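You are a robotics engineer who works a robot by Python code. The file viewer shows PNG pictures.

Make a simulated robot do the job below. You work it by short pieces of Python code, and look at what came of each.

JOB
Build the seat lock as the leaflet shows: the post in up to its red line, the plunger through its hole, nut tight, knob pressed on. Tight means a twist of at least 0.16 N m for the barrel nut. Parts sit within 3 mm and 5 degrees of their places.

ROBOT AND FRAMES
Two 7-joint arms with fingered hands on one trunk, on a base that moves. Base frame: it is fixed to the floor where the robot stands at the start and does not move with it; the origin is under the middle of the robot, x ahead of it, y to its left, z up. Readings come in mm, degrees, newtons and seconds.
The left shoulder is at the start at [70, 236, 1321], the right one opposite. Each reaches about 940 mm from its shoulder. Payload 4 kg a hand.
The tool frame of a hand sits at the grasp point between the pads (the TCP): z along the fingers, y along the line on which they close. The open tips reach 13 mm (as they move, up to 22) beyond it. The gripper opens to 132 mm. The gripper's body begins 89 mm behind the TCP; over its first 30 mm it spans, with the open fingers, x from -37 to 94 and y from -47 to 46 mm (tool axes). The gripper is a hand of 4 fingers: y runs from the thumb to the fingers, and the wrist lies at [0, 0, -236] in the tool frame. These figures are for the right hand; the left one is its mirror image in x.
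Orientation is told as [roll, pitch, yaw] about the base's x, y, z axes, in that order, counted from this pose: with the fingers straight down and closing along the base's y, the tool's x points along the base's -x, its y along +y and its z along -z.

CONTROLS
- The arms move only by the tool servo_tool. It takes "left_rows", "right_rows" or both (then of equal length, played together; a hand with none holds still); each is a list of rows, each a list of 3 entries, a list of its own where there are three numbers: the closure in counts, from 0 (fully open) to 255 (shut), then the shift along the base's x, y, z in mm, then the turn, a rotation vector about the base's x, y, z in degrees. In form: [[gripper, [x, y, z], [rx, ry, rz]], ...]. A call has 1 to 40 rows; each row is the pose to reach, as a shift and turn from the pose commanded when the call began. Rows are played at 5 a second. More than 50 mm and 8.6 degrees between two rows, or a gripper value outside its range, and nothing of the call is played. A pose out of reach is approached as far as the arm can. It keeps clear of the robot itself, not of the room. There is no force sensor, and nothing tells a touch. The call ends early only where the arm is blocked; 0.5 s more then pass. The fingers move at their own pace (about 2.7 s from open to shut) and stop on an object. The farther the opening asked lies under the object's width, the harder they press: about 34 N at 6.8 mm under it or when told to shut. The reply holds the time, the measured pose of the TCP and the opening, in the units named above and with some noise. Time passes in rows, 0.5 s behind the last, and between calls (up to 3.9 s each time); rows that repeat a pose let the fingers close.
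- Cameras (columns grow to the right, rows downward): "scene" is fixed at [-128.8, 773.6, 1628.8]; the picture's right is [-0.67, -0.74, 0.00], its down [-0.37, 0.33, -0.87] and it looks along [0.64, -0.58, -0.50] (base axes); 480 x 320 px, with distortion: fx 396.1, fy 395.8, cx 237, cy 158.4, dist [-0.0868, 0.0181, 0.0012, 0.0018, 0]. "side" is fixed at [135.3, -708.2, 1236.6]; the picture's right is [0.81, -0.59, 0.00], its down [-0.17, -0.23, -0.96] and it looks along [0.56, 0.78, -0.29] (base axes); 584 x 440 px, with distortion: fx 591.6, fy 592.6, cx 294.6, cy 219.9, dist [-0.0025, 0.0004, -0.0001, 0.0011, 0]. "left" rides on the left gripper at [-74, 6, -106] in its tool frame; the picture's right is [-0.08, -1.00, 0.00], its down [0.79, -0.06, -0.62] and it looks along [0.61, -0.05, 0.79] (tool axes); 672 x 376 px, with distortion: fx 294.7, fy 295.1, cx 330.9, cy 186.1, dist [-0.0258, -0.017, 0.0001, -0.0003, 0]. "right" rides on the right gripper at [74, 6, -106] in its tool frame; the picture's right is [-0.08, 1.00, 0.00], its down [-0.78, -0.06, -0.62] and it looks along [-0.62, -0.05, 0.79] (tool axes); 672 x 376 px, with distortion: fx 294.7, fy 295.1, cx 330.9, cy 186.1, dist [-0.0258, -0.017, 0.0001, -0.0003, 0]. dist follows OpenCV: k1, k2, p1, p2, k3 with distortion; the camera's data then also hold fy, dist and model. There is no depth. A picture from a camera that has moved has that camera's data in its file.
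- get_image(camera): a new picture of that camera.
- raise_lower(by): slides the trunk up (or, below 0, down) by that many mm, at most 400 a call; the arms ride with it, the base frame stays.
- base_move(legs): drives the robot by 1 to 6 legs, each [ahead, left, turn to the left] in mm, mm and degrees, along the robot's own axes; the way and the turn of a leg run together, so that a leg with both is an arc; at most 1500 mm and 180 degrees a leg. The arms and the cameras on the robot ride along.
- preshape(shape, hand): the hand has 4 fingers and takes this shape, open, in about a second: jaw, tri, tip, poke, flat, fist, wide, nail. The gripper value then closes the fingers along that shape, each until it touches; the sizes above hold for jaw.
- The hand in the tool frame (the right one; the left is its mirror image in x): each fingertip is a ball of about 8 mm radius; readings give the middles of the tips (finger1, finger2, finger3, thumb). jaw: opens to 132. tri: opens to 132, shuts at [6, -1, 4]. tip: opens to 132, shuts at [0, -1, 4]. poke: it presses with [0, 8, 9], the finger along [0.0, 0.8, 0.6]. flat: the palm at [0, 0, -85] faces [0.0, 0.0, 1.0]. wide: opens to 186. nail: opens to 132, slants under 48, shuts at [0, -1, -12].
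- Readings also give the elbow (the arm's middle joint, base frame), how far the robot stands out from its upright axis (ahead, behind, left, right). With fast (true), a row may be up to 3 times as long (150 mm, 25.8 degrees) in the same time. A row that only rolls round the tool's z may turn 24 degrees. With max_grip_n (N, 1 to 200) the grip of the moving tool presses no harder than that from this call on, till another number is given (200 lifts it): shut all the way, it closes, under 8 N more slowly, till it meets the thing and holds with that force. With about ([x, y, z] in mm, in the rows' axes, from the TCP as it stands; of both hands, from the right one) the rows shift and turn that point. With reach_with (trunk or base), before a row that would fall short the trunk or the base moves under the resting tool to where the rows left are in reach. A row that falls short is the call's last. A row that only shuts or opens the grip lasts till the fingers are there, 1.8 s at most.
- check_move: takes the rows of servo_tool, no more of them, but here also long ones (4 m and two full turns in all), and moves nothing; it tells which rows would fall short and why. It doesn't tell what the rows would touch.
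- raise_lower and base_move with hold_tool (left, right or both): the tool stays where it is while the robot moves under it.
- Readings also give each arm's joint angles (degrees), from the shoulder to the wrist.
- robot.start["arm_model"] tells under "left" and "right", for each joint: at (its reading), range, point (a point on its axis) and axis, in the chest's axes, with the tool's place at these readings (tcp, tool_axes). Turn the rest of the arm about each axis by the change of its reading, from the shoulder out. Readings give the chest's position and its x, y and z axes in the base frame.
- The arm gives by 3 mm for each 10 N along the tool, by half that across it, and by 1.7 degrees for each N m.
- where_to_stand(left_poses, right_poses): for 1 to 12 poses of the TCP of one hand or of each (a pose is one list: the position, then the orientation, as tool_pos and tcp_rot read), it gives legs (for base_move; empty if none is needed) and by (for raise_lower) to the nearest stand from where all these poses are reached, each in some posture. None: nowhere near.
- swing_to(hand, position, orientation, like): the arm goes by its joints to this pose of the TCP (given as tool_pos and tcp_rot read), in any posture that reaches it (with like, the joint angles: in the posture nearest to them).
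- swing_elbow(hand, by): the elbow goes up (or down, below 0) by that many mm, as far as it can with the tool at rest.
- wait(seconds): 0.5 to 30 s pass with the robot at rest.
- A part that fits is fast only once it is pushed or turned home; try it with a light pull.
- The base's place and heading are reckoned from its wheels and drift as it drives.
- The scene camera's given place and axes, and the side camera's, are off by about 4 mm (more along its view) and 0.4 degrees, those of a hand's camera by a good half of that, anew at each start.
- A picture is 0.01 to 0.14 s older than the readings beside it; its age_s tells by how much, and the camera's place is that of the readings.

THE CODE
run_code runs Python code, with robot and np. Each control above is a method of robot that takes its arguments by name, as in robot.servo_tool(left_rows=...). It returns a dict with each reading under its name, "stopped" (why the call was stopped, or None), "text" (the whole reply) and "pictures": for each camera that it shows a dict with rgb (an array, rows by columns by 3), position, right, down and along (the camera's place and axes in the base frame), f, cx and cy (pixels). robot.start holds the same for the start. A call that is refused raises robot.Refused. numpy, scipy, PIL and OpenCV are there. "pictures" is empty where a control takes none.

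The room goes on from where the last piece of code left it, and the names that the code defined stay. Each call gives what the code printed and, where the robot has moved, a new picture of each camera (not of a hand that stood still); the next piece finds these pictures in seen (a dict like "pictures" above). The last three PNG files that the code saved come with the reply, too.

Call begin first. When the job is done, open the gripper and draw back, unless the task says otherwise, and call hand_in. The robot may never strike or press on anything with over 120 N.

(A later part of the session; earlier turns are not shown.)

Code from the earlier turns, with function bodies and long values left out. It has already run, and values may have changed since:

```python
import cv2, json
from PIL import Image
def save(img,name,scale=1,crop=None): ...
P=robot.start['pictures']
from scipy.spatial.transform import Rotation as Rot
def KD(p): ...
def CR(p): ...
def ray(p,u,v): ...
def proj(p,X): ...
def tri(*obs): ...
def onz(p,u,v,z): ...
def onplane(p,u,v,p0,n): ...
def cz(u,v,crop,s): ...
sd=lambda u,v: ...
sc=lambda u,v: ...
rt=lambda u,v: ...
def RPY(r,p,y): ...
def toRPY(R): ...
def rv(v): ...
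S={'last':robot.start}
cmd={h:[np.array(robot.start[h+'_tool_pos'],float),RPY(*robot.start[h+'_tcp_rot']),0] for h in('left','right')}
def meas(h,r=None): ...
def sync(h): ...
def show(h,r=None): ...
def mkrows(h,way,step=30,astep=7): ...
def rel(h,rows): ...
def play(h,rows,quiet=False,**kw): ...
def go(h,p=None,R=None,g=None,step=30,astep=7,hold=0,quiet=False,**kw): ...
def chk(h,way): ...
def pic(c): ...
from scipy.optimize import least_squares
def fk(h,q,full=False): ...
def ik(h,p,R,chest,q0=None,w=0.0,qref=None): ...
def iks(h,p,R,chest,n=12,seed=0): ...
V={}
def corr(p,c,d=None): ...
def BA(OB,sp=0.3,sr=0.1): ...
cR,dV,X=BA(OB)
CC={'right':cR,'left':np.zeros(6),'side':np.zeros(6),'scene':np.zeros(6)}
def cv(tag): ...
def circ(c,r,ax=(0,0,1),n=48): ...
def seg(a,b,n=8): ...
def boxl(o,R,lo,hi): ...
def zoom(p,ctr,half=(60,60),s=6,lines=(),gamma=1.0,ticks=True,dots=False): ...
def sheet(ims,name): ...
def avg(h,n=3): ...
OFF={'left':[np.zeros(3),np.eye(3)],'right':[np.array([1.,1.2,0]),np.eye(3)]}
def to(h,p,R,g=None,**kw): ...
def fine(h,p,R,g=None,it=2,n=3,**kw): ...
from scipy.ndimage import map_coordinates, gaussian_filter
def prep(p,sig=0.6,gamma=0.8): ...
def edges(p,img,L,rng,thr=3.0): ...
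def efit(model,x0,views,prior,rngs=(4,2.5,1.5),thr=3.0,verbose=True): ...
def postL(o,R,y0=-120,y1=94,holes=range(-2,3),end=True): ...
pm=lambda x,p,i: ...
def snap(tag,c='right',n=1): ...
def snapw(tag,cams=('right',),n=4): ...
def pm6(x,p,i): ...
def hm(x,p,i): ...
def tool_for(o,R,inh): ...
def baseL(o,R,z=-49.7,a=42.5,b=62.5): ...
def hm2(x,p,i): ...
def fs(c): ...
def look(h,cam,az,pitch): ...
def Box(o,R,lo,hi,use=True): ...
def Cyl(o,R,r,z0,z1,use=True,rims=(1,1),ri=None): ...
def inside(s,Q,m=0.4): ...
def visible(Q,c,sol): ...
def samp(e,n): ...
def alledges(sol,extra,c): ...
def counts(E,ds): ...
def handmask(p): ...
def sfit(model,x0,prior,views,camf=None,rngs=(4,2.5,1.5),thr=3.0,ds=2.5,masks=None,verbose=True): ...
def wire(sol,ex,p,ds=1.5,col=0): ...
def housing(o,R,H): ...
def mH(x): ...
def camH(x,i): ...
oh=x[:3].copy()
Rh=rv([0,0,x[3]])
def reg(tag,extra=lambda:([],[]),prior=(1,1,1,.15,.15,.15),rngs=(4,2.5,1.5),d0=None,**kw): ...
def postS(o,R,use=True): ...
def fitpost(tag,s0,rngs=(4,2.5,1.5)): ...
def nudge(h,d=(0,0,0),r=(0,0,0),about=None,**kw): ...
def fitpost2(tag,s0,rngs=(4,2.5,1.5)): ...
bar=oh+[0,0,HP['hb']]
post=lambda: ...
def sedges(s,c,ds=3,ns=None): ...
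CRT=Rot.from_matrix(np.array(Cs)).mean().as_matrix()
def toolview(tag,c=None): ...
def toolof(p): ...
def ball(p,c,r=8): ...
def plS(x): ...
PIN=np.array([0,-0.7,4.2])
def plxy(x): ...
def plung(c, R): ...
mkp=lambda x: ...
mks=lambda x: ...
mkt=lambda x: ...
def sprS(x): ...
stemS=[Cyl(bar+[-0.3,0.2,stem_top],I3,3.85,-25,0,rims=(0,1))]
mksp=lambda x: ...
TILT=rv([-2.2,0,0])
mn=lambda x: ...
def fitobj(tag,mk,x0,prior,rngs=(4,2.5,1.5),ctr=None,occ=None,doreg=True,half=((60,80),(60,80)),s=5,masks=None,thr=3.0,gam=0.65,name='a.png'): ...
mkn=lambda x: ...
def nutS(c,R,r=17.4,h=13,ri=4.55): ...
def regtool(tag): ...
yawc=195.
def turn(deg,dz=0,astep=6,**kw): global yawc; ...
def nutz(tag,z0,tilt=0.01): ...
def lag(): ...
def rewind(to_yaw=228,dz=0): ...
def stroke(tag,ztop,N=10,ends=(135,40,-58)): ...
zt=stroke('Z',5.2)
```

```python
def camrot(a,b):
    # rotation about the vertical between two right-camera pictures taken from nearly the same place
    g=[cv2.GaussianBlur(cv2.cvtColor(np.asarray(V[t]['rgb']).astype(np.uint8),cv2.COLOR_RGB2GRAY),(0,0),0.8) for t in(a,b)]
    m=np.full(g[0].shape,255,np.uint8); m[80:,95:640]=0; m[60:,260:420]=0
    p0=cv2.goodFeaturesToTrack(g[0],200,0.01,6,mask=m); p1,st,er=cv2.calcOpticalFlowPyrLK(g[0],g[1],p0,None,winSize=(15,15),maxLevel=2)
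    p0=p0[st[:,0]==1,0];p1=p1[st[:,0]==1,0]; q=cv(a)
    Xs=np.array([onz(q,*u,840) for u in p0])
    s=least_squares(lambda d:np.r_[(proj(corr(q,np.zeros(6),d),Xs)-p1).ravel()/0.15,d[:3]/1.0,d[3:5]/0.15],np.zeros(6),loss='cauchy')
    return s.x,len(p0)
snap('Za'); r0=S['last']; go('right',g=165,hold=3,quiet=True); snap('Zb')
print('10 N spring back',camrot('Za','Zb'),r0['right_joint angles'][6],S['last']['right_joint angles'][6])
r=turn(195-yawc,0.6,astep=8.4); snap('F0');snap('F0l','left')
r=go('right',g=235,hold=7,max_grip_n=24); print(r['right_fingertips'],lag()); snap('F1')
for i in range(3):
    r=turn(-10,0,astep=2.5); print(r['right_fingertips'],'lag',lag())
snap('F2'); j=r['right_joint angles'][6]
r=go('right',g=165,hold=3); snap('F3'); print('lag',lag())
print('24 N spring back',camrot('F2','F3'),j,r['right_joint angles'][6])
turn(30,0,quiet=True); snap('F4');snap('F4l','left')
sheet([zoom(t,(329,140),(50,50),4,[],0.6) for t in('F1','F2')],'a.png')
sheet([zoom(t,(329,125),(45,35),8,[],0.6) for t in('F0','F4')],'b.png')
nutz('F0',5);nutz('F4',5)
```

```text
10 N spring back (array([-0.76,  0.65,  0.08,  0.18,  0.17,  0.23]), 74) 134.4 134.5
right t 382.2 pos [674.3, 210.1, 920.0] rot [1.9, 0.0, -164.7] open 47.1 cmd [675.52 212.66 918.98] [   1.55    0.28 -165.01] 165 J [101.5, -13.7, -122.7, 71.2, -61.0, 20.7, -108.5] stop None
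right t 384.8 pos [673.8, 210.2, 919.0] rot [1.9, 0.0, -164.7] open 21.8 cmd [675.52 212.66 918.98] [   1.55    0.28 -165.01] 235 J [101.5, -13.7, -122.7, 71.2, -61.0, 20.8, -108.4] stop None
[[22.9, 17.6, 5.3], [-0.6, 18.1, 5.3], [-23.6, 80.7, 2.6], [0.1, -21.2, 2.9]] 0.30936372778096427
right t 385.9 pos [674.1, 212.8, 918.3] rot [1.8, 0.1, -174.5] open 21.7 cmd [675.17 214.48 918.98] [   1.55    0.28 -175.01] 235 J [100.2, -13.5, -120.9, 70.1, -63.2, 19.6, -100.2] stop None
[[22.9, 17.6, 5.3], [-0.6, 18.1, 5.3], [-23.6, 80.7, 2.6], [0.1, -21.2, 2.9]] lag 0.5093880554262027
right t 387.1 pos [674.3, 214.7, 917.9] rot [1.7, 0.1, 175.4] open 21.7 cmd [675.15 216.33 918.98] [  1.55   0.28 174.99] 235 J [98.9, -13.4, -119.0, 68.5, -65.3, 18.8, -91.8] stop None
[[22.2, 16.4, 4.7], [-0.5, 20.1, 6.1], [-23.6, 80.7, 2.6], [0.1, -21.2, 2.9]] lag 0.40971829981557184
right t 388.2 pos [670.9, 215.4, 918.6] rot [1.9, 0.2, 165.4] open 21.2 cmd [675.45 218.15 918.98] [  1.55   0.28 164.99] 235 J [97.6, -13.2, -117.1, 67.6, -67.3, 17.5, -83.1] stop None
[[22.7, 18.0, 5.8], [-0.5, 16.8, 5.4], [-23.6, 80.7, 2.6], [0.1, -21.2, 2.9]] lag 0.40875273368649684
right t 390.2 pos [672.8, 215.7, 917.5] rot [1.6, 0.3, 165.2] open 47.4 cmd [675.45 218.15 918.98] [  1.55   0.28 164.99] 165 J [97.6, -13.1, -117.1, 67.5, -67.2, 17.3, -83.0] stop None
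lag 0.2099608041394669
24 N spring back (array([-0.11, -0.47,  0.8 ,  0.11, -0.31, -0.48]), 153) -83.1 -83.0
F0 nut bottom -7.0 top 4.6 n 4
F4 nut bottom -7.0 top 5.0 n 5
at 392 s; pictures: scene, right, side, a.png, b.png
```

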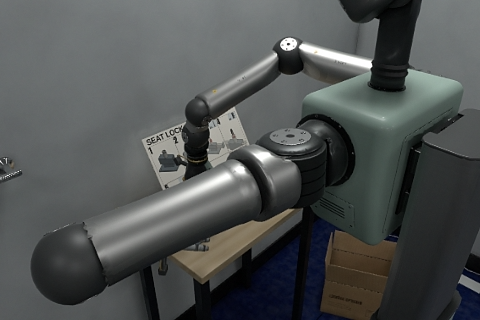

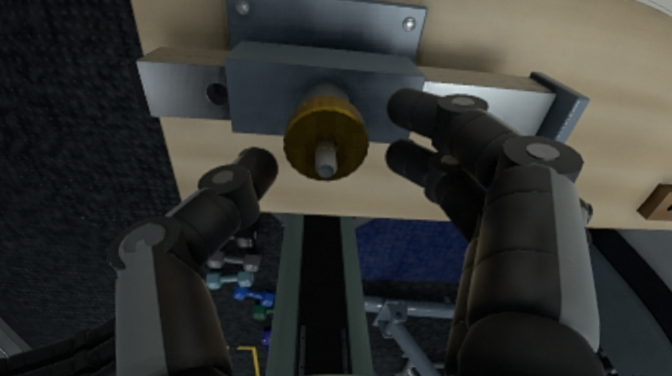

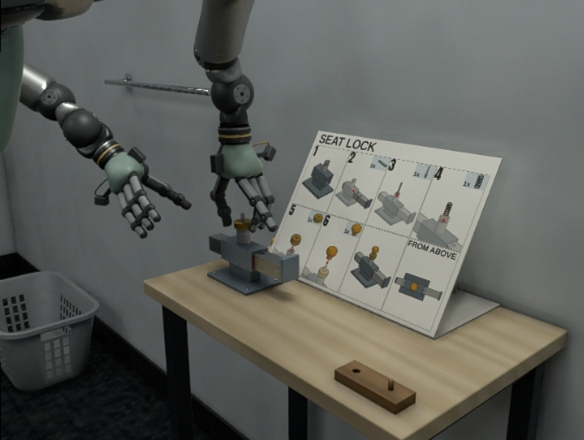

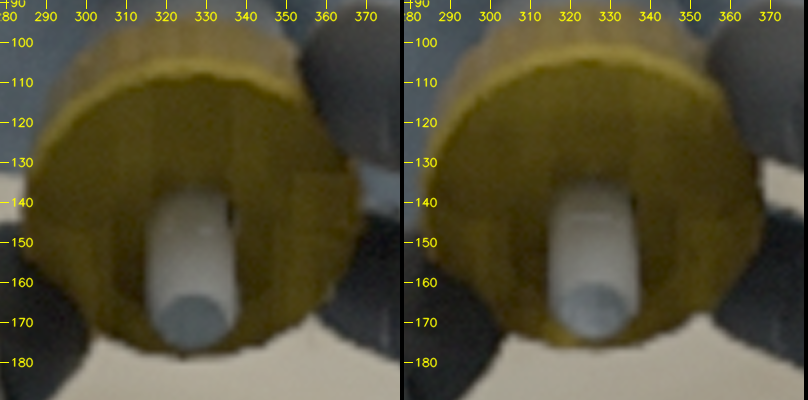

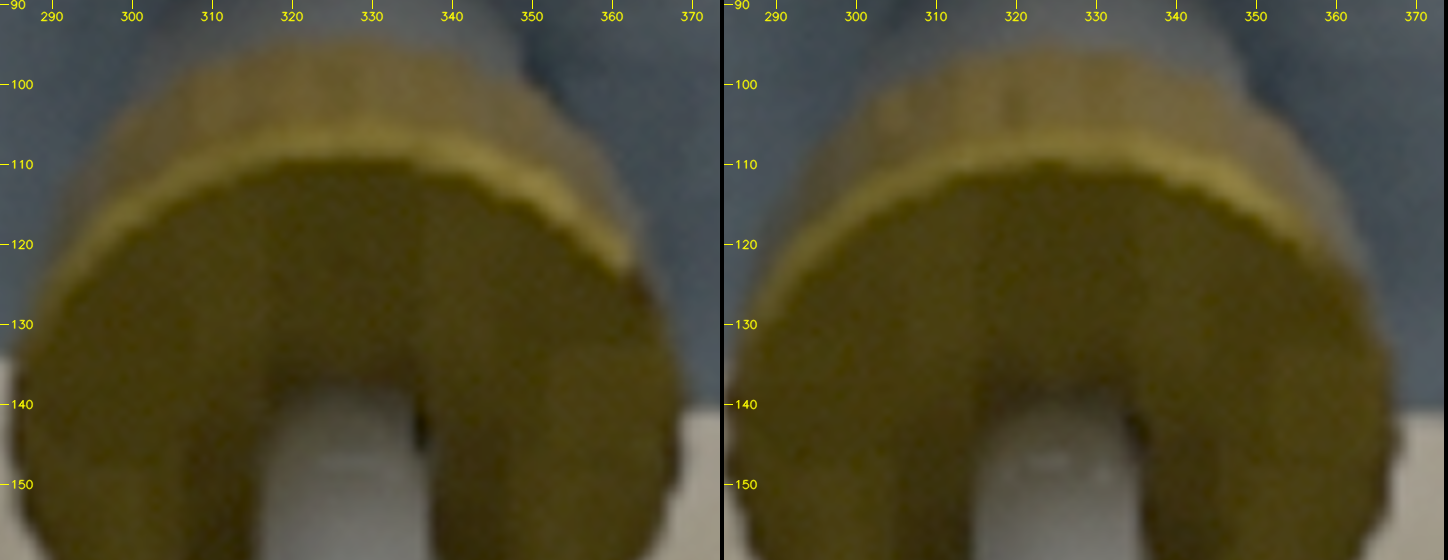

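```python
def unwrap(tag):
    q=toolview(tag); q['rgb']=V[tag]['rgb']; Rt=rv([0,0,0])
    up=cmd['right'][1].T@np.array([0,0,1.]); ex=np.array([1.,0,0]);ex-=up*(ex@up);ex/=np.linalg.norm(ex);ey=np.cross(up,ex);Rn_=np.c_[ex,ey,up]
    m=lambda x:nutS(x[:3],Rn_)
    V['_u']=dict(corr(q,np.zeros(6)),cam='scene')
    x=sfit(m,[10,-1,-0.5],[3,3,.3],['_u'],rngs=(6,3,1.5),ds=2,verbose=False)
    ang=np.radians(np.arange(-50,50,0.5)); a=np.asarray(q['rgb'],float)[...,:2].sum(-1)
    prof=np.mean([map_coordinates(a,proj(q,x+(np.c_[17.4*np.cos(ang),17.4*np.sin(ang),np.full(len(ang),h)])@Rn_.T)[:,::-1].T,order=3) for h in np.arange(-9,-2.9,1)],0)
    return gaussian_filter(prof,1.5)-gaussian_filter(prof,14),x
def twist(tag,n,step):
    P_=[]
    for i in range(n+1):
        if i: r=turn(step,0,quiet=True)
        snap(tag+str(i)); pr,x=unwrap(tag+str(i)); P_.append(pr); print(i,round(yawc),'lag %.2f'%lag(),x)
    im=np.clip(128+np.array(P_)*14,0,255).astype(np.uint8); Image.fromarray(cv2.resize(im,None,fx=5,fy=30,interpolation=cv2.INTER_NEAREST)).save('a.png'); return np.array(P_)
r=go('right',g=240,hold=7,max_grip_n=30)
P_=twist('E',16,-2.5)
```

```text
right t 394.1 pos [673.3, 210.0, 916.5] rot [1.7, 0.2, -165.3] open 25.2 cmd [675.52 212.66 918.98] [   1.55    0.28 -165.01] 240 J [101.3, -13.3, -122.3, 71.6, -61.0, 20.1, -107.9] stop None
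0 195 lag -0.29 [10.62 -0.26 -0.81]
1 192 lag 0.21 [10.85 -0.17 -0.91]
2 190 lag 0.21 [10.9  -0.2  -0.89]
3 188 lag 0.81 [11.3  -0.43 -0.92]
4 185 lag 0.81 [10.05 -0.72 -0.25]
5 182 lag 1.21 [10.36 -0.98 -0.4 ]
6 180 lag 0.41 [12.49 -1.28 -0.24]
7 178 lag 0.11 [ 9.   -1.69 -0.37]
8 175 lag 0.41 [ 9.22 -2.02 -0.63]
9 172 lag 0.51 [ 9.71 -1.67 -0.53]
10 170 lag 0.51 [10.48 -1.76 -0.45]
11 168 lag 0.81 [10.78 -1.87 -0.63]
12 165 lag 1.11 [11.22 -1.73 -0.61]
13 162 lag 0.51 [12.36 -2.07 -0.55]
14 160 lag 0.21 [10.75 -2.37 -0.56]
15 158 lag 0.51 [10.33 -0.86 -0.47]
16 155 lag 0.41 [10.23 -1.58 -0.54]
at 403 s; pictures: scene, right, side, a.png
```

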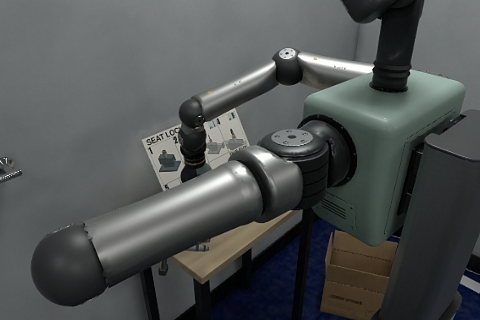

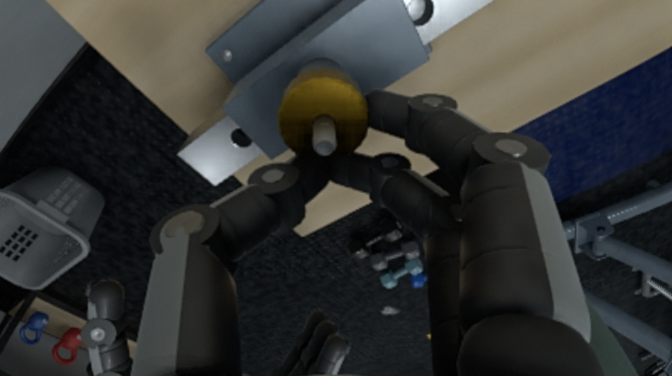

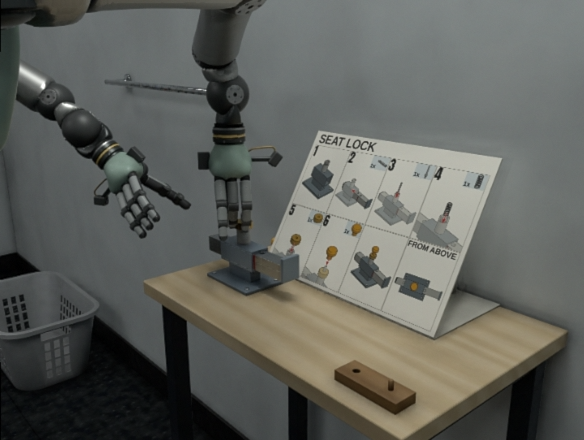

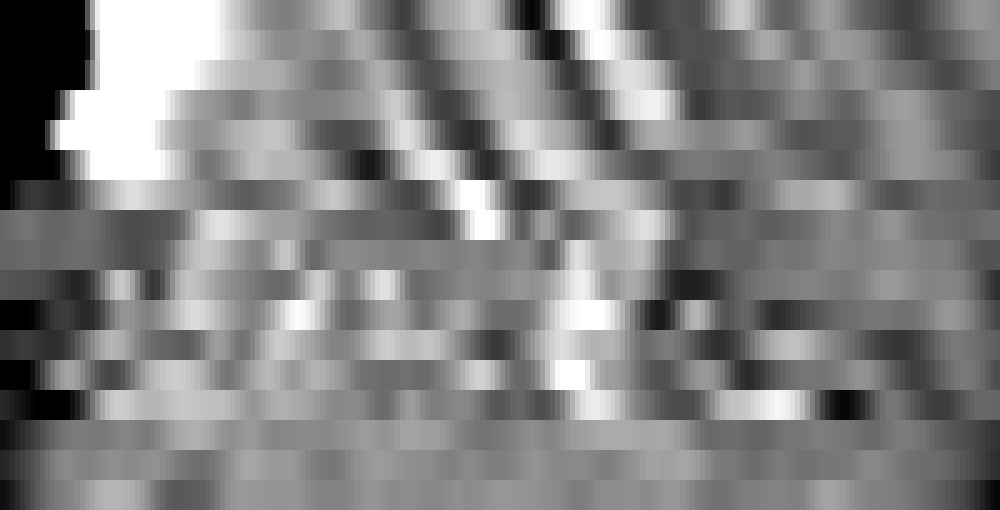

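```python
print(S['last']['right_tool_pos'],S['last']['right_fingertips'])
for g in(215,195,160): r=go('right',g=g,hold=1)
nudge('right',(0,0,70),step=10)
snap('M0');snap('M0l','left');snap('M0s','side')
x=fitobj('M0',mkn,[0,0,5.5,0,0],[2,2,3,2,2],ctr=bar+[0,0,0],occ=stemS,half=((60,55),(50,55)),s=6)
nutz('M0',5)
sheet([zoom('M0s',oh+Rh@[0,-20,20],(60,50),8,[],0.7)],'b.png')
```

```text
[664.5, 221.8, 917.8] [[22.9, 19.4, 4.9], [-0.1, 4.8, 0.5], [-22.6, 77.7, 4.3], [0.2, -8.8, -1.4]]
right t 404.2 pos [675.9, 217.2, 917.2] rot [1.9, 0.3, 155.1] open 24.4 cmd [676.06 219.9  918.98] [  1.55   0.28 154.99] 215 J [96.2, -13.6, -115.5, 65.0, -69.5, 16.6, -75.2] stop None
right t 405.4 pos [674.3, 218.4, 917.7] rot [1.9, 0.2, 155.1] open 30.4 cmd [676.06 219.9  918.98] [  1.55   0.28 154.99] 195 J [96.2, -13.6, -115.4, 65.2, -69.6, 16.7, -75.2] stop None
right t 406.4 pos [674.4, 218.4, 917.7] rot [1.9, 0.2, 155.1] open 48.4 cmd [676.06 219.9  918.98] [  1.55   0.28 154.99] 160 J [96.2, -13.6, -115.4, 65.2, -69.6, 16.7, -75.2] stop None
right t 408.3 pos [675.3, 218.5, 990.0] rot [1.9, 0.3, 155.1] open 48.6 cmd [676.06 219.9  988.98] [  1.55   0.28 154.99] 160 J [104.7, -12.5, -113.4, 69.4, -71.6, 22.8, -73.1] stop None
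fit [0.34 0.04 5.02 1.17 2.5 ] n 389 med 0.33 
 sd [0.06 0.06 0.08 0.32 0.37]
M0 nut bottom -7.1 top 4.9 n 15
at 408 s; pictures: scene, right, side, a.png, b.png
```

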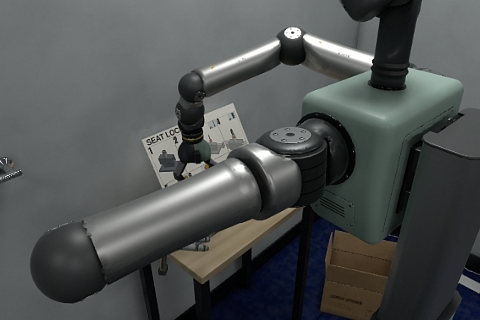

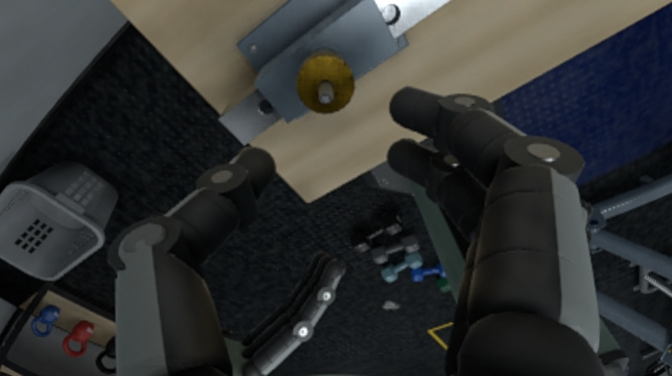

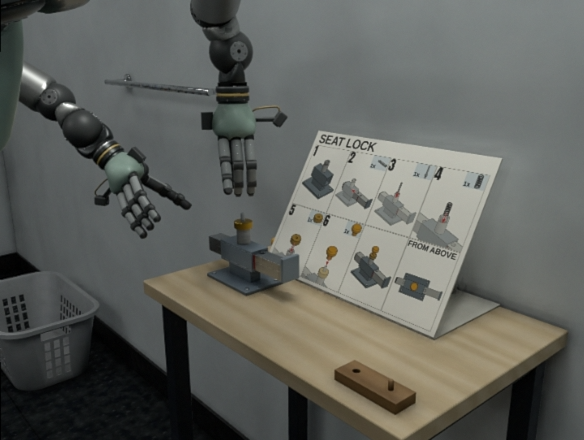

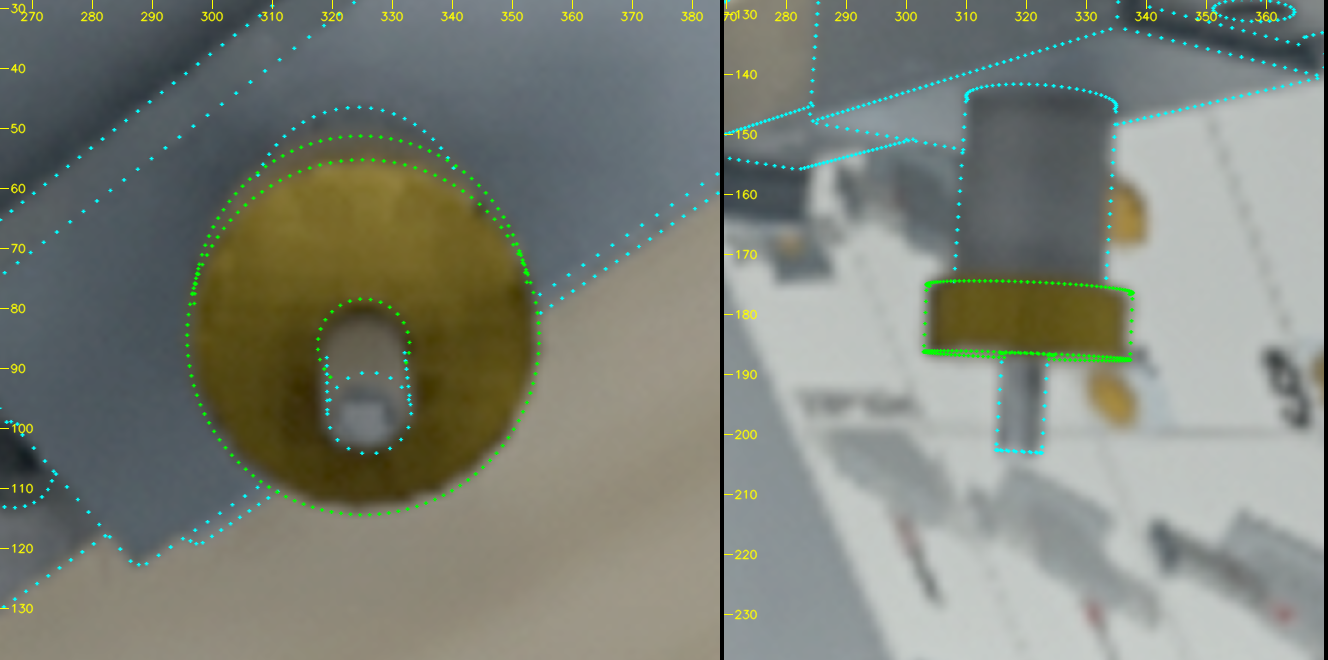

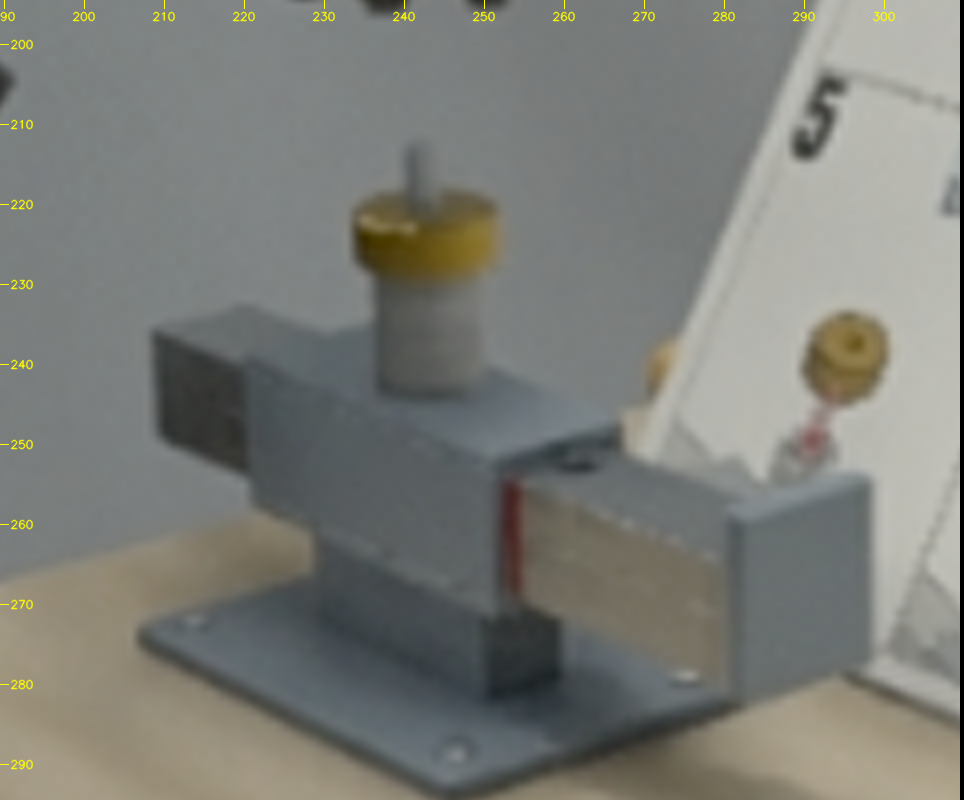

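```python
turn(195-yawc,0,astep=8,quiet=True)
nudge('right',(0,0,-70),step=8,quiet=True)
r=go('right',g=235,hold=7,max_grip_n=26)
P2_=twist('EE',4,-2.5)
snap('EEa'); go('right',g=165,hold=3); snap('EEb'); print('lag',lag(),'spring back',camrot('EEa','EEb'))
im=np.clip(128+np.vstack([P_[:5],np.zeros((1,200)),P2_])*14,0,255).astype(np.uint8); Image.fromarray(cv2.resize(im,None,fx=5,fy=30,interpolation=cv2.INTER_NEAREST)).save('a.png')
nudge('right',(0,0,80),step=10)
```

```text
right t 414.3 pos [673.9, 210.6, 918.2] rot [2.0, 0.1, -165.4] open 24.0 cmd [675.52 212.66 918.98] [   1.55    0.28 -165.01] 235 J [100.6, -13.7, -122.2, 70.6, -61.7, 20.1, -108.4] stop None
0 195 lag -0.39 [10.67 -0.05 -0.75]
1 192 lag 0.31 [10.71  0.01 -0.71]
2 190 lag 0.41 [10.85 -0.11 -0.76]
3 188 lag 0.51 [ 9.89 -0.84 -0.23]
4 185 lag 0.61 [ 9.99 -0.67 -0.15]
right t 418.0 pos [673.7, 212.0, 918.7] rot [1.8, 0.2, -174.9] open 47.4 cmd [675.17 214.48 918.98] [   1.55    0.28 -175.01] 165 J [99.4, -13.4, -120.3, 69.7, -63.7, 18.8, -100.2] stop None
lag 0.1091707357347199 spring back (array([ 1.68,  0.05,  0.22, -0.14,  0.12, -0.44]), 70)
right t 420.1 pos [672.9, 213.5, 999.7] rot [1.8, 0.2, -174.9] open 47.4 cmd [675.17 214.48 998.98] [   1.55    0.28 -175.01] 165 J [107.7, -11.5, -115.2, 73.1, -68.8, 24.0, -100.1] stop None
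at 420 s; pictures: scene, right, side, a.png
```

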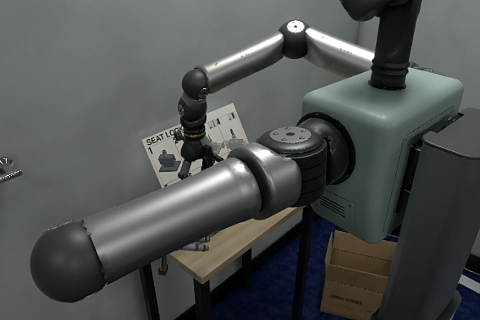

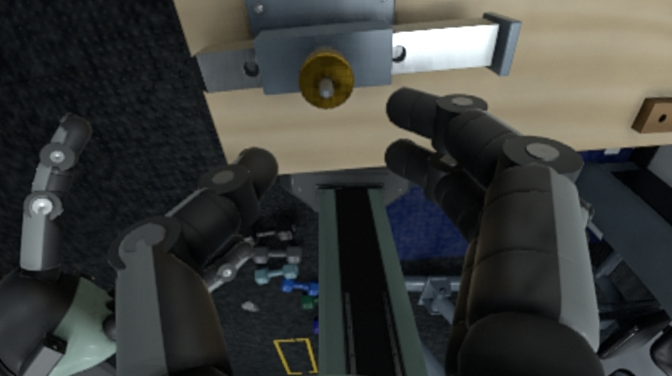

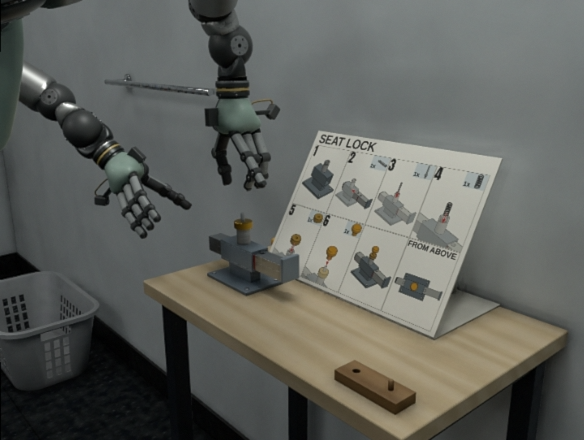

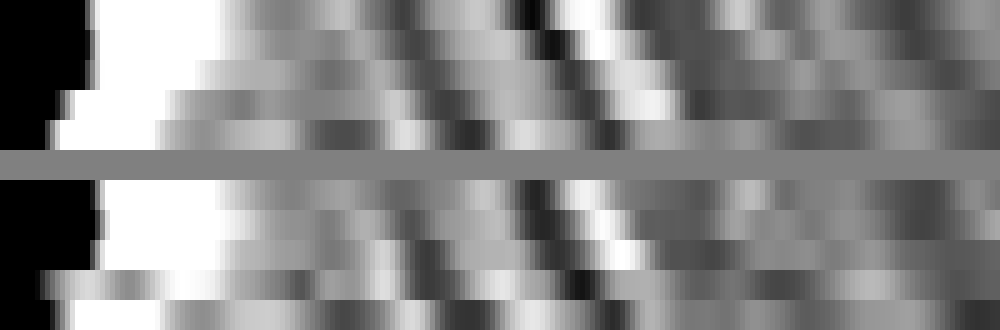

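```python
reg('T5',lambda:(post()[0]+[dict(mkn([0,0,10,0,0])[0][0],use=False)],post()[1]),prior=(1,1,1,.2,.2,.3),verbose=False)
reg('T2',lambda:(post()[0]+[dict(mkn([0,0,10,0,0])[0][0],use=False)],post()[1]),prior=(1,1,1,.2,.2,.3),verbose=False)
k0,e=tri((cv('H1'),416,231),(cv('T5'),585,37),(cv('T2'),124,160),(cv('K0l'),538,92));print(k0,e)
sheet([zoom(t,k0-[0,0,12],(42,42),5,[],0.7) for t in('H1','T5','K0l')],'a.png')
sheet([zoom(t,k0-[0,0,12],(42,42),5,[],0.7) for t in('L2','T2','I1l')],'b.png')
print('leaflet top left',tri((cv('K0l'),440,318),(cv('A0'),653,332),(cv('I1l'),432,323)), tri((corr(P['side'],CC['side']),318,131),(cv('A0'),653,332)))
```

```text
[830.09 308.45 830.67] [2.4, 1.2, 1.7, 3.4]
leaflet top left (array([ 871.37,  220.63, 1063.7 ]), [15.0, 19.2, 10.5]) (array([ 906.21,  266.95, 1064.61]), [2.7, 2.7])
at 420 s; pictures: a.png, b.png
```

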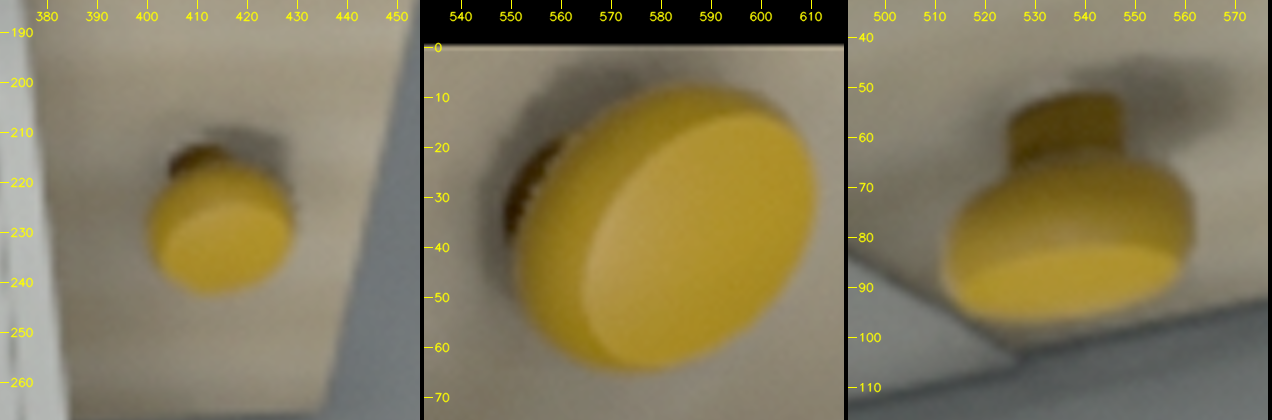

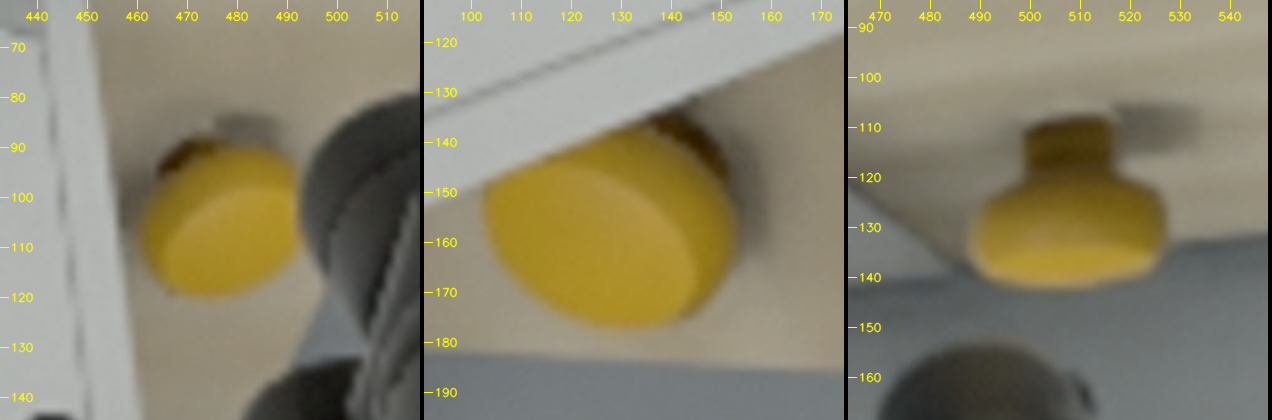

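```python
go('right',(640,20,1010),RPY(0,0,120),step=25)
nudge('left',(-10,20,90),step=20,quiet=True)
r=robot.preshape(shape='tip',hand='left');S['last']=r;cmd['left'][2]=0
r=go('left',g=165,hold=3);print(r['left_fingertips'])
snap('CL0l','left')
CTL=np.array([-73.7,6,-106.])
CRTL=Rot.from_matrix(np.array([RPY(*robot.start['left_tcp_rot']).T@CR(P['left']),meas('left')[1].T@CR(V['CL0l'])])).mean().as_matrix(); print(CRTL,CRT)
CRTL=np.diag([-1,1,1.])@CRT@np.diag([-1,1,1.])
def toolviewL(tag,c=None):
    p=dict(V[tag]); p['position']=CTL; p['right'],p['down'],p['along']=CRTL.T; return corr(p,CC['left'] if c is None else c)
ims=[]
for c in(np.zeros(6),CC['left']):
    q=toolviewL('CL0l',c); ims.append(zoom(q,(331,160),(90,45),4,[ball(q,[0,30.5,5.2],7.6),ball(q,[0,-32.5,3.2],8.6)],0.5,dots=True))
sheet(ims,'a.png')
```

```text
right t 422.7 pos [638.4, 19.7, 1010.3] rot [0.2, 0.3, 119.8] open 47.4 cmd [ 640.   20. 1010.] [  0.   0. 120.] 165 J [109.7, 23.4, -111.9, 107.8, -71.5, 12.8, -36.9] stop None
left t 427.8 pos [581.7, 366.2, 1008.5] rot [-0.1, 47.9, 126.9] open 46.5 cmd [ 581.09  366.72 1008.12] [  0.  48. 127.] 165 J [92.6, 97.6, -111.2, 135.0, -31.5, 3.2, -21.4] stop None
[[-23.4, 103.0, -13.0], [0.0, 31.0, 5.0], [22.9, 103.5, -12.7], [-0.2, -33.0, 4.6]]
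[[-0.08  0.78  0.62]
 [-1.   -0.06 -0.05]
 [ 0.   -0.62  0.79]] [[-0.08 -0.79 -0.61]
 [ 1.   -0.06 -0.05]
 [-0.   -0.62  0.79]]
at 428 s; pictures: scene, right, left, side, a.png
```

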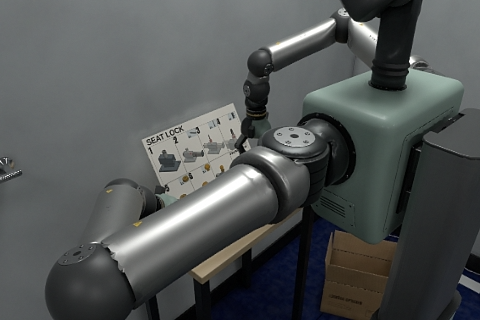

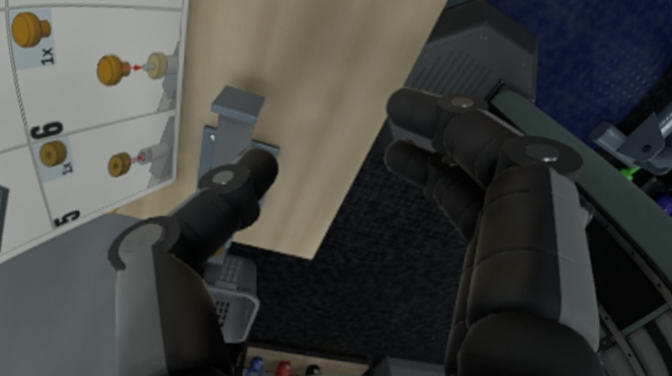

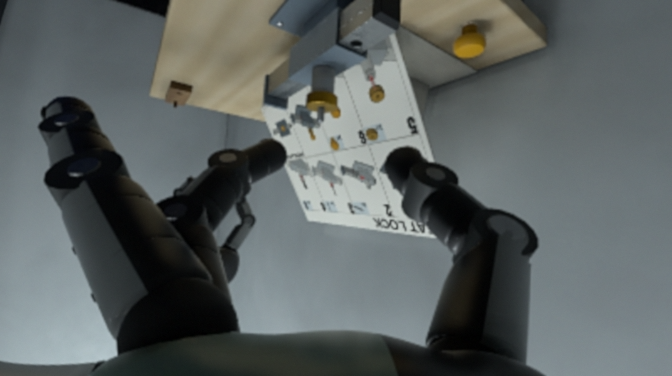

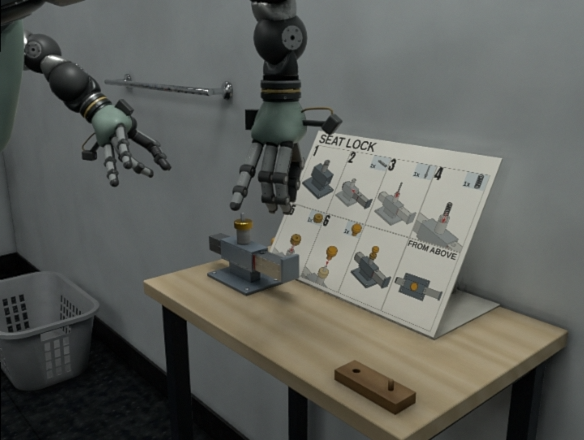

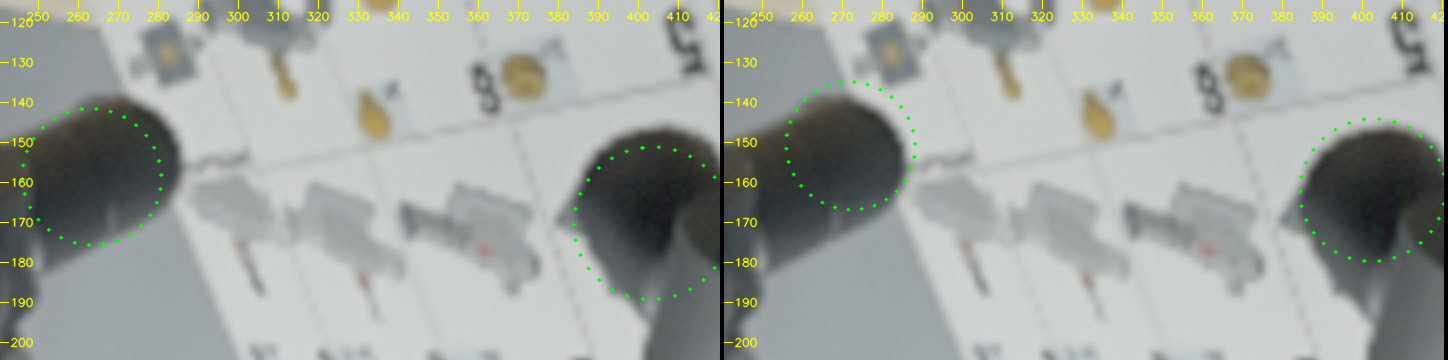

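```python
snap('CR0')
def arc(p,c,r,a0,a1,n=16):
    c=np.array(c,float); d=c-p['position'];d/=np.linalg.norm(d); e1=p['right']-d*(p['right']@d);e1/=np.linalg.norm(e1);e2=np.cross(d,e1)
    t=np.radians(np.linspace(a0,a1,n)); return c+r*(np.outer(np.cos(t),e1)+np.outer(np.sin(t),e2))
qR=toolview('CR0')
mR=lambda x,p,i:[arc(p,[x[0],x[1],5.2],7.6,115,260),arc(p,[x[2],x[3],3.2],8.6,-100,45)]
xr=efit(mR,[0,30.5,0,-32.5],[qR],[2,2,2,2])
qL0=toolviewL('CL0l',np.array([-1.3,3.3,-9,0.1,0.05,0]))
mL=lambda x,p,i:[arc(p,np.array([-xr[0],xr[1],5.2])+x,7.6,-80,65),arc(p,np.array([-xr[2],xr[3],3.2])+x,8.6,185,280)]
xl=efit(mL,[0,0,0],[qL0],[3,3,3])
cL=np.array([-1.3,3.3,-9,0.1,0.05,0]); cL[:3]-=CRTL.T@xl; print(cL)
sheet([zoom(qR,(331,160),(90,45),4,mR(xr,qR,0),0.5,dots=True),zoom(qL0,(335,160),(90,45),4,mL(xl,qL0,0),0.5,dots=True)],'a.png')
ch=np.array(S['last']['chest position'])
Rk=rv([0,0,5])@rv([-8,0,0])@RPY(0,0,90)@TILT.T
print(Rk[:,2])
for o in iks('left',(830,308,828),Rk,ch): print('  ',o[0].round(0),round(o[1]),o[2].round(0))
r=chk('left',[((680,380,1030),RPY(0,20,110)),((790,340,960),Rk),((830,315,880),Rk),((830,308,828),Rk)])
```

```text
fit [ -1.05  31.08  -0.08 -32.38] n 36 med 0.18 sd [0.17 0.1  0.11 0.07]
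fit [-1.31 -0.57 -1.52] n 35 med 0.06 sd [0.21 0.05 0.29]
[-1.97  3.36 -7.03  0.1   0.05  0.  ]
[ 0.05 -0.14 -0.99]
   [  80.   16. -109.   42.  -62.   15.  -55.] 22 [ 553.  417. 1236.]
   [  48.    4.    5.   40.  -64.  -83. -117.] 20 [ 499.  375. 1098.]
every row is in reach
left fingertips at the last pose, as now bent (base frame): [[724.0, 322.0, 834.0], [799.0, 303.0, 822.0], [728.0, 276.0, 841.0], [863.0, 309.0, 826.0]]
at 428 s; pictures: scene, side, a.png
```

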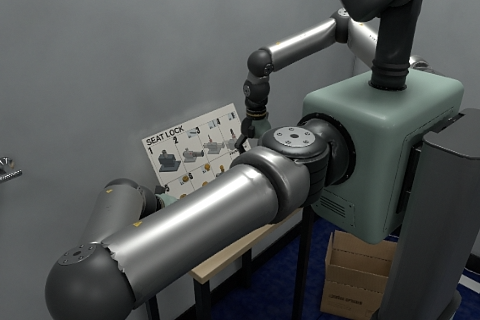

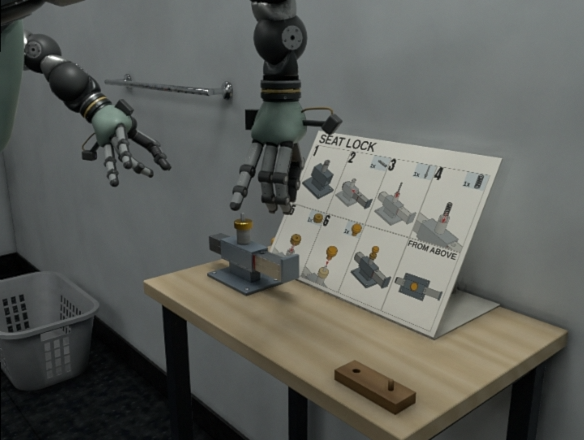

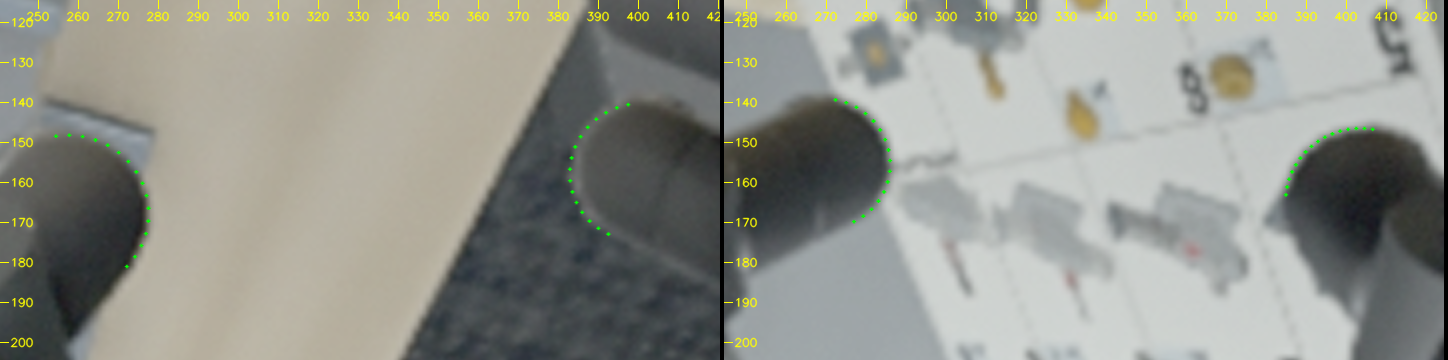

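```python
old=CC['left'].copy()
for t in [t for t in dV if V[t]['cam']=='left']:
    q=cv(t); q0=corr(V[t],cL); dV[t]=np.r_[q['position']-q0['position'],Rot.from_matrix(CR(q)@CR(q0).T).as_rotvec(degrees=True)]
CC['left']=cL.copy(); print(dV['I1l'],dV['K0l'],dV['M0l'])
Rk=rv([0,0,5])@rv([-8,0,0])@RPY(0,0,90)@TILT
play('left',mkrows('left',[((680,380,1030),RPY(0,20,110),150),((790,350,980),Rk),((830,325,920),Rk)],step=20))
snap('Q2l','left')
go('left',(830,316,875),Rk,step=12); snap('Q3l','left');snap('Q3s','side')
def knobL(c,R,p,rt=15.3,rm=18,zm=6.5):
    return [circ(c,rt,R[:,2],40)]
xs_=efit(lambda x,p,i:[circ(x[:3],x[3],n=40)],[830,308.4,831,15.3],['Q2l','Q3l','K0l'],[3,3,3,2],rngs=(5,3,1.5),thr=1.5)
sheet([zoom(t,xs_[:3]-[0,0,8],(45,45),5,[circ(xs_[:3],xs_[3]),(circ(xs_[:3]-[0,0,6.5],18),1)],0.7,dots=True) for t in('Q2l','Q3l','K0l')],'a.png')
```

```text
Traceback (most recent call last):
  File "code78", line 5, in <module>
    CC['left']=cL.copy(); print(dV['I1l'],dV['K0l'],dV['M0l'])
                                ~~^^^^^^^
KeyError: 'I1l'
at 428 s; pictures: none, as the robot has not moved
```

```python
print(dV['K0l'],dV['M0l'])
Rk=rv([0,0,5])@rv([-8,0,0])@RPY(0,0,90)@TILT
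play('left',mkrows('left',[((680,380,1030),RPY(0,20,110),150),((790,350,980),Rk),((830,325,920),Rk)],step=20))
snap('Q2l','left')
go('left',(830,316,875),Rk,step=12); snap('Q3l','left');snap('Q3s','side')
xs_=efit(lambda x,p,i:[circ(x[:3],x[3],n=40)],[830,308.4,831,15.3],['Q2l','Q3l','K0l'],[3,3,3,2],rngs=(5,3,1.5),thr=1.5)
sheet([zoom(t,xs_[:3]-[0,0,8],(45,45),5,[circ(xs_[:3],xs_[3]),(circ(xs_[:3]-[0,0,6.5],18),1)],0.7,dots=True) for t in('Q2l','Q3l','K0l')],'a.png')
```

```text
[ 0.66  2.71  0.3  -0.06  0.08 -0.55] [-0.48  4.56  0.93 -0.04  0.06 -0.38]
left t 432.2 pos [830.5, 323.7, 920.7] rot [2.3, 8.0, 95.1] open 53.8 cmd [830. 325. 920.] [ 2.2  8.  95. ] 150 J [93.1, 18.8, -118.0, 49.3, -67.1, 27.1, -50.6] stop None
left t 433.4 pos [829.1, 313.6, 876.3] rot [2.4, 8.0, 94.9] open 53.8 cmd [830. 316. 875.] [ 2.2  8.  95. ] 150 J [88.3, 15.9, -119.0, 44.5, -63.5, 26.9, -50.7] stop None
fit [832.33 307.98 830.42  16.11] n 127 med 0.28 sd [0.09 0.1  0.08 0.06]
at 433 s; pictures: scene, left, side, a.png
```

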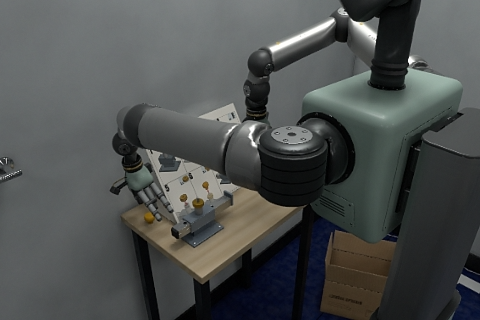

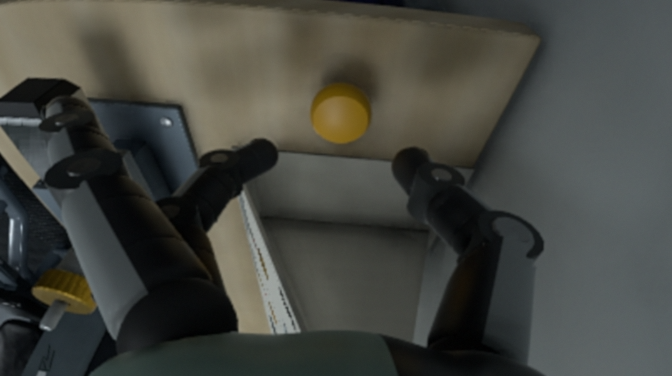

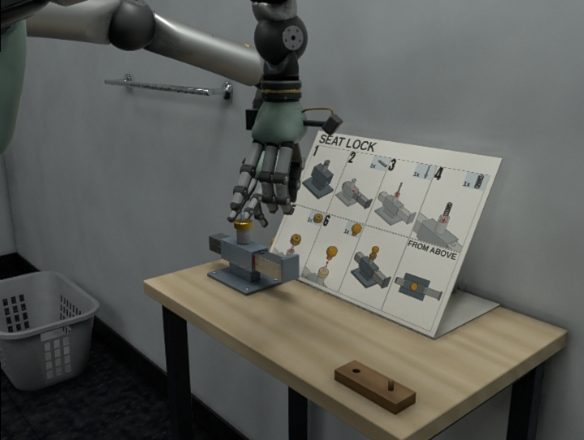

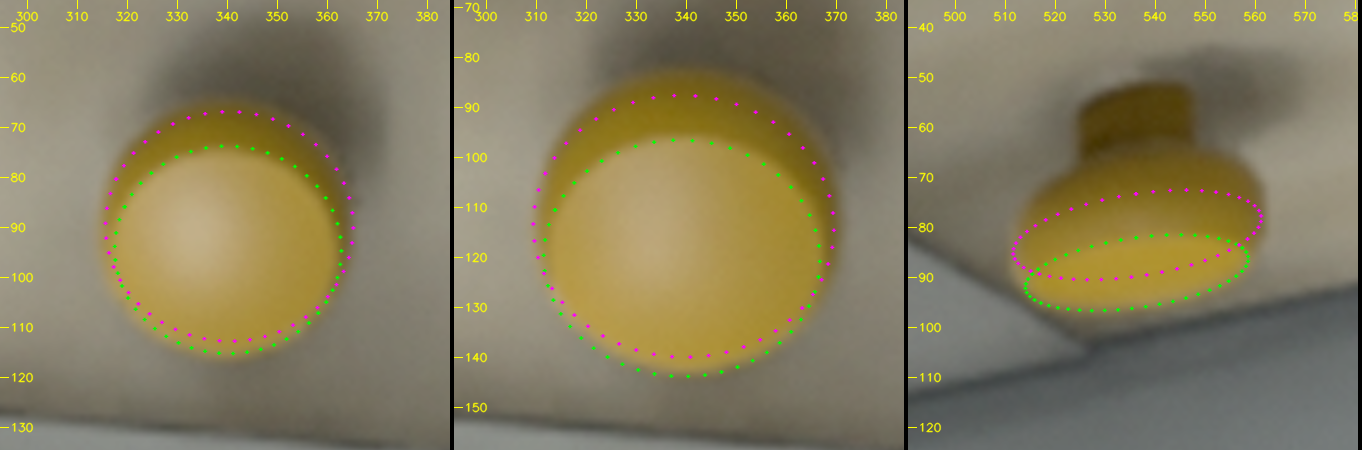

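```python
def toolofL(tag):
    p=corr(V[tag],np.zeros(6),dV.get(tag)); R=CR(p)@CRTL.T; return p['position']-R@CTL,R
kc=np.array([832.3,308,823.3]); gp=kc-Rk@PIN; print(gp)
OFF['left']=[np.array([0.3,1.6,-0.9]),np.eye(3)]
def kfit(tag,c0):
    a=efit(lambda x,p,i:[circ([x[0],x[1],c0[2]],16.1,n=40)],c0[:2],[tag],[3,3],rngs=(4,2,1.5),thr=1.5,verbose=False); tp,tR=toolofL(tag)
    print(tag,'knob',a,'tool',tp,'pinch minus knob',tp+tR@PIN-np.r_[a,c0[2]-7]); return a
to('left',gp+[0,0,16],Rk,step=8); snap('Q4l','left'); a=kfit('Q4l',xs_[:3])
to('left',gp+[0,0,0],Rk,step=5); snap('Q5l','left'); a=kfit('Q5l',xs_[:3])
q=cv('Q5l');tp,tR=toolofL('Q5l')
sheet([zoom('Q5l',(336,160),(110,65),5,[circ([*a,830.4],16.1),(seg(tp+tR@[0,-28,3.2],tp+tR@[0,28,5.2],30),1),(seg([*a,823.4]+tR@[0,-18.5,0],[*a,823.4]+tR@[0,18.5,0],3),2)],0.7,dots=True)],'a.png')
```

```text
[831.71 308.54 827.48]
left t 435.2 pos [832.8, 308.3, 842.8] rot [2.4, 8.0, 94.9] open 53.8 cmd [832.01 310.14 842.58] [ 2.2  8.  95. ] 150 J [84.4, 12.2, -121.2, 37.7, -60.9, 29.0, -51.7] stop None
Q4l knob [833.27 306.87] tool [834.21 308.33 843.44] pinch minus knob [ 1.52  0.92 15.83]
left t 436.3 pos [831.2, 309.7, 827.5] rot [2.4, 8.0, 94.9] open 53.8 cmd [832.01 310.14 826.58] [ 2.2  8.  95. ] 150 J [82.5, 10.9, -122.3, 34.9, -59.5, 29.9, -52.0] stop None
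Q5l knob [832.36 306.76] tool [832.27 308.59 826.96] pinch minus knob [ 0.48  1.28 -0.64]
at 436 s; pictures: scene, left, side, a.png
```

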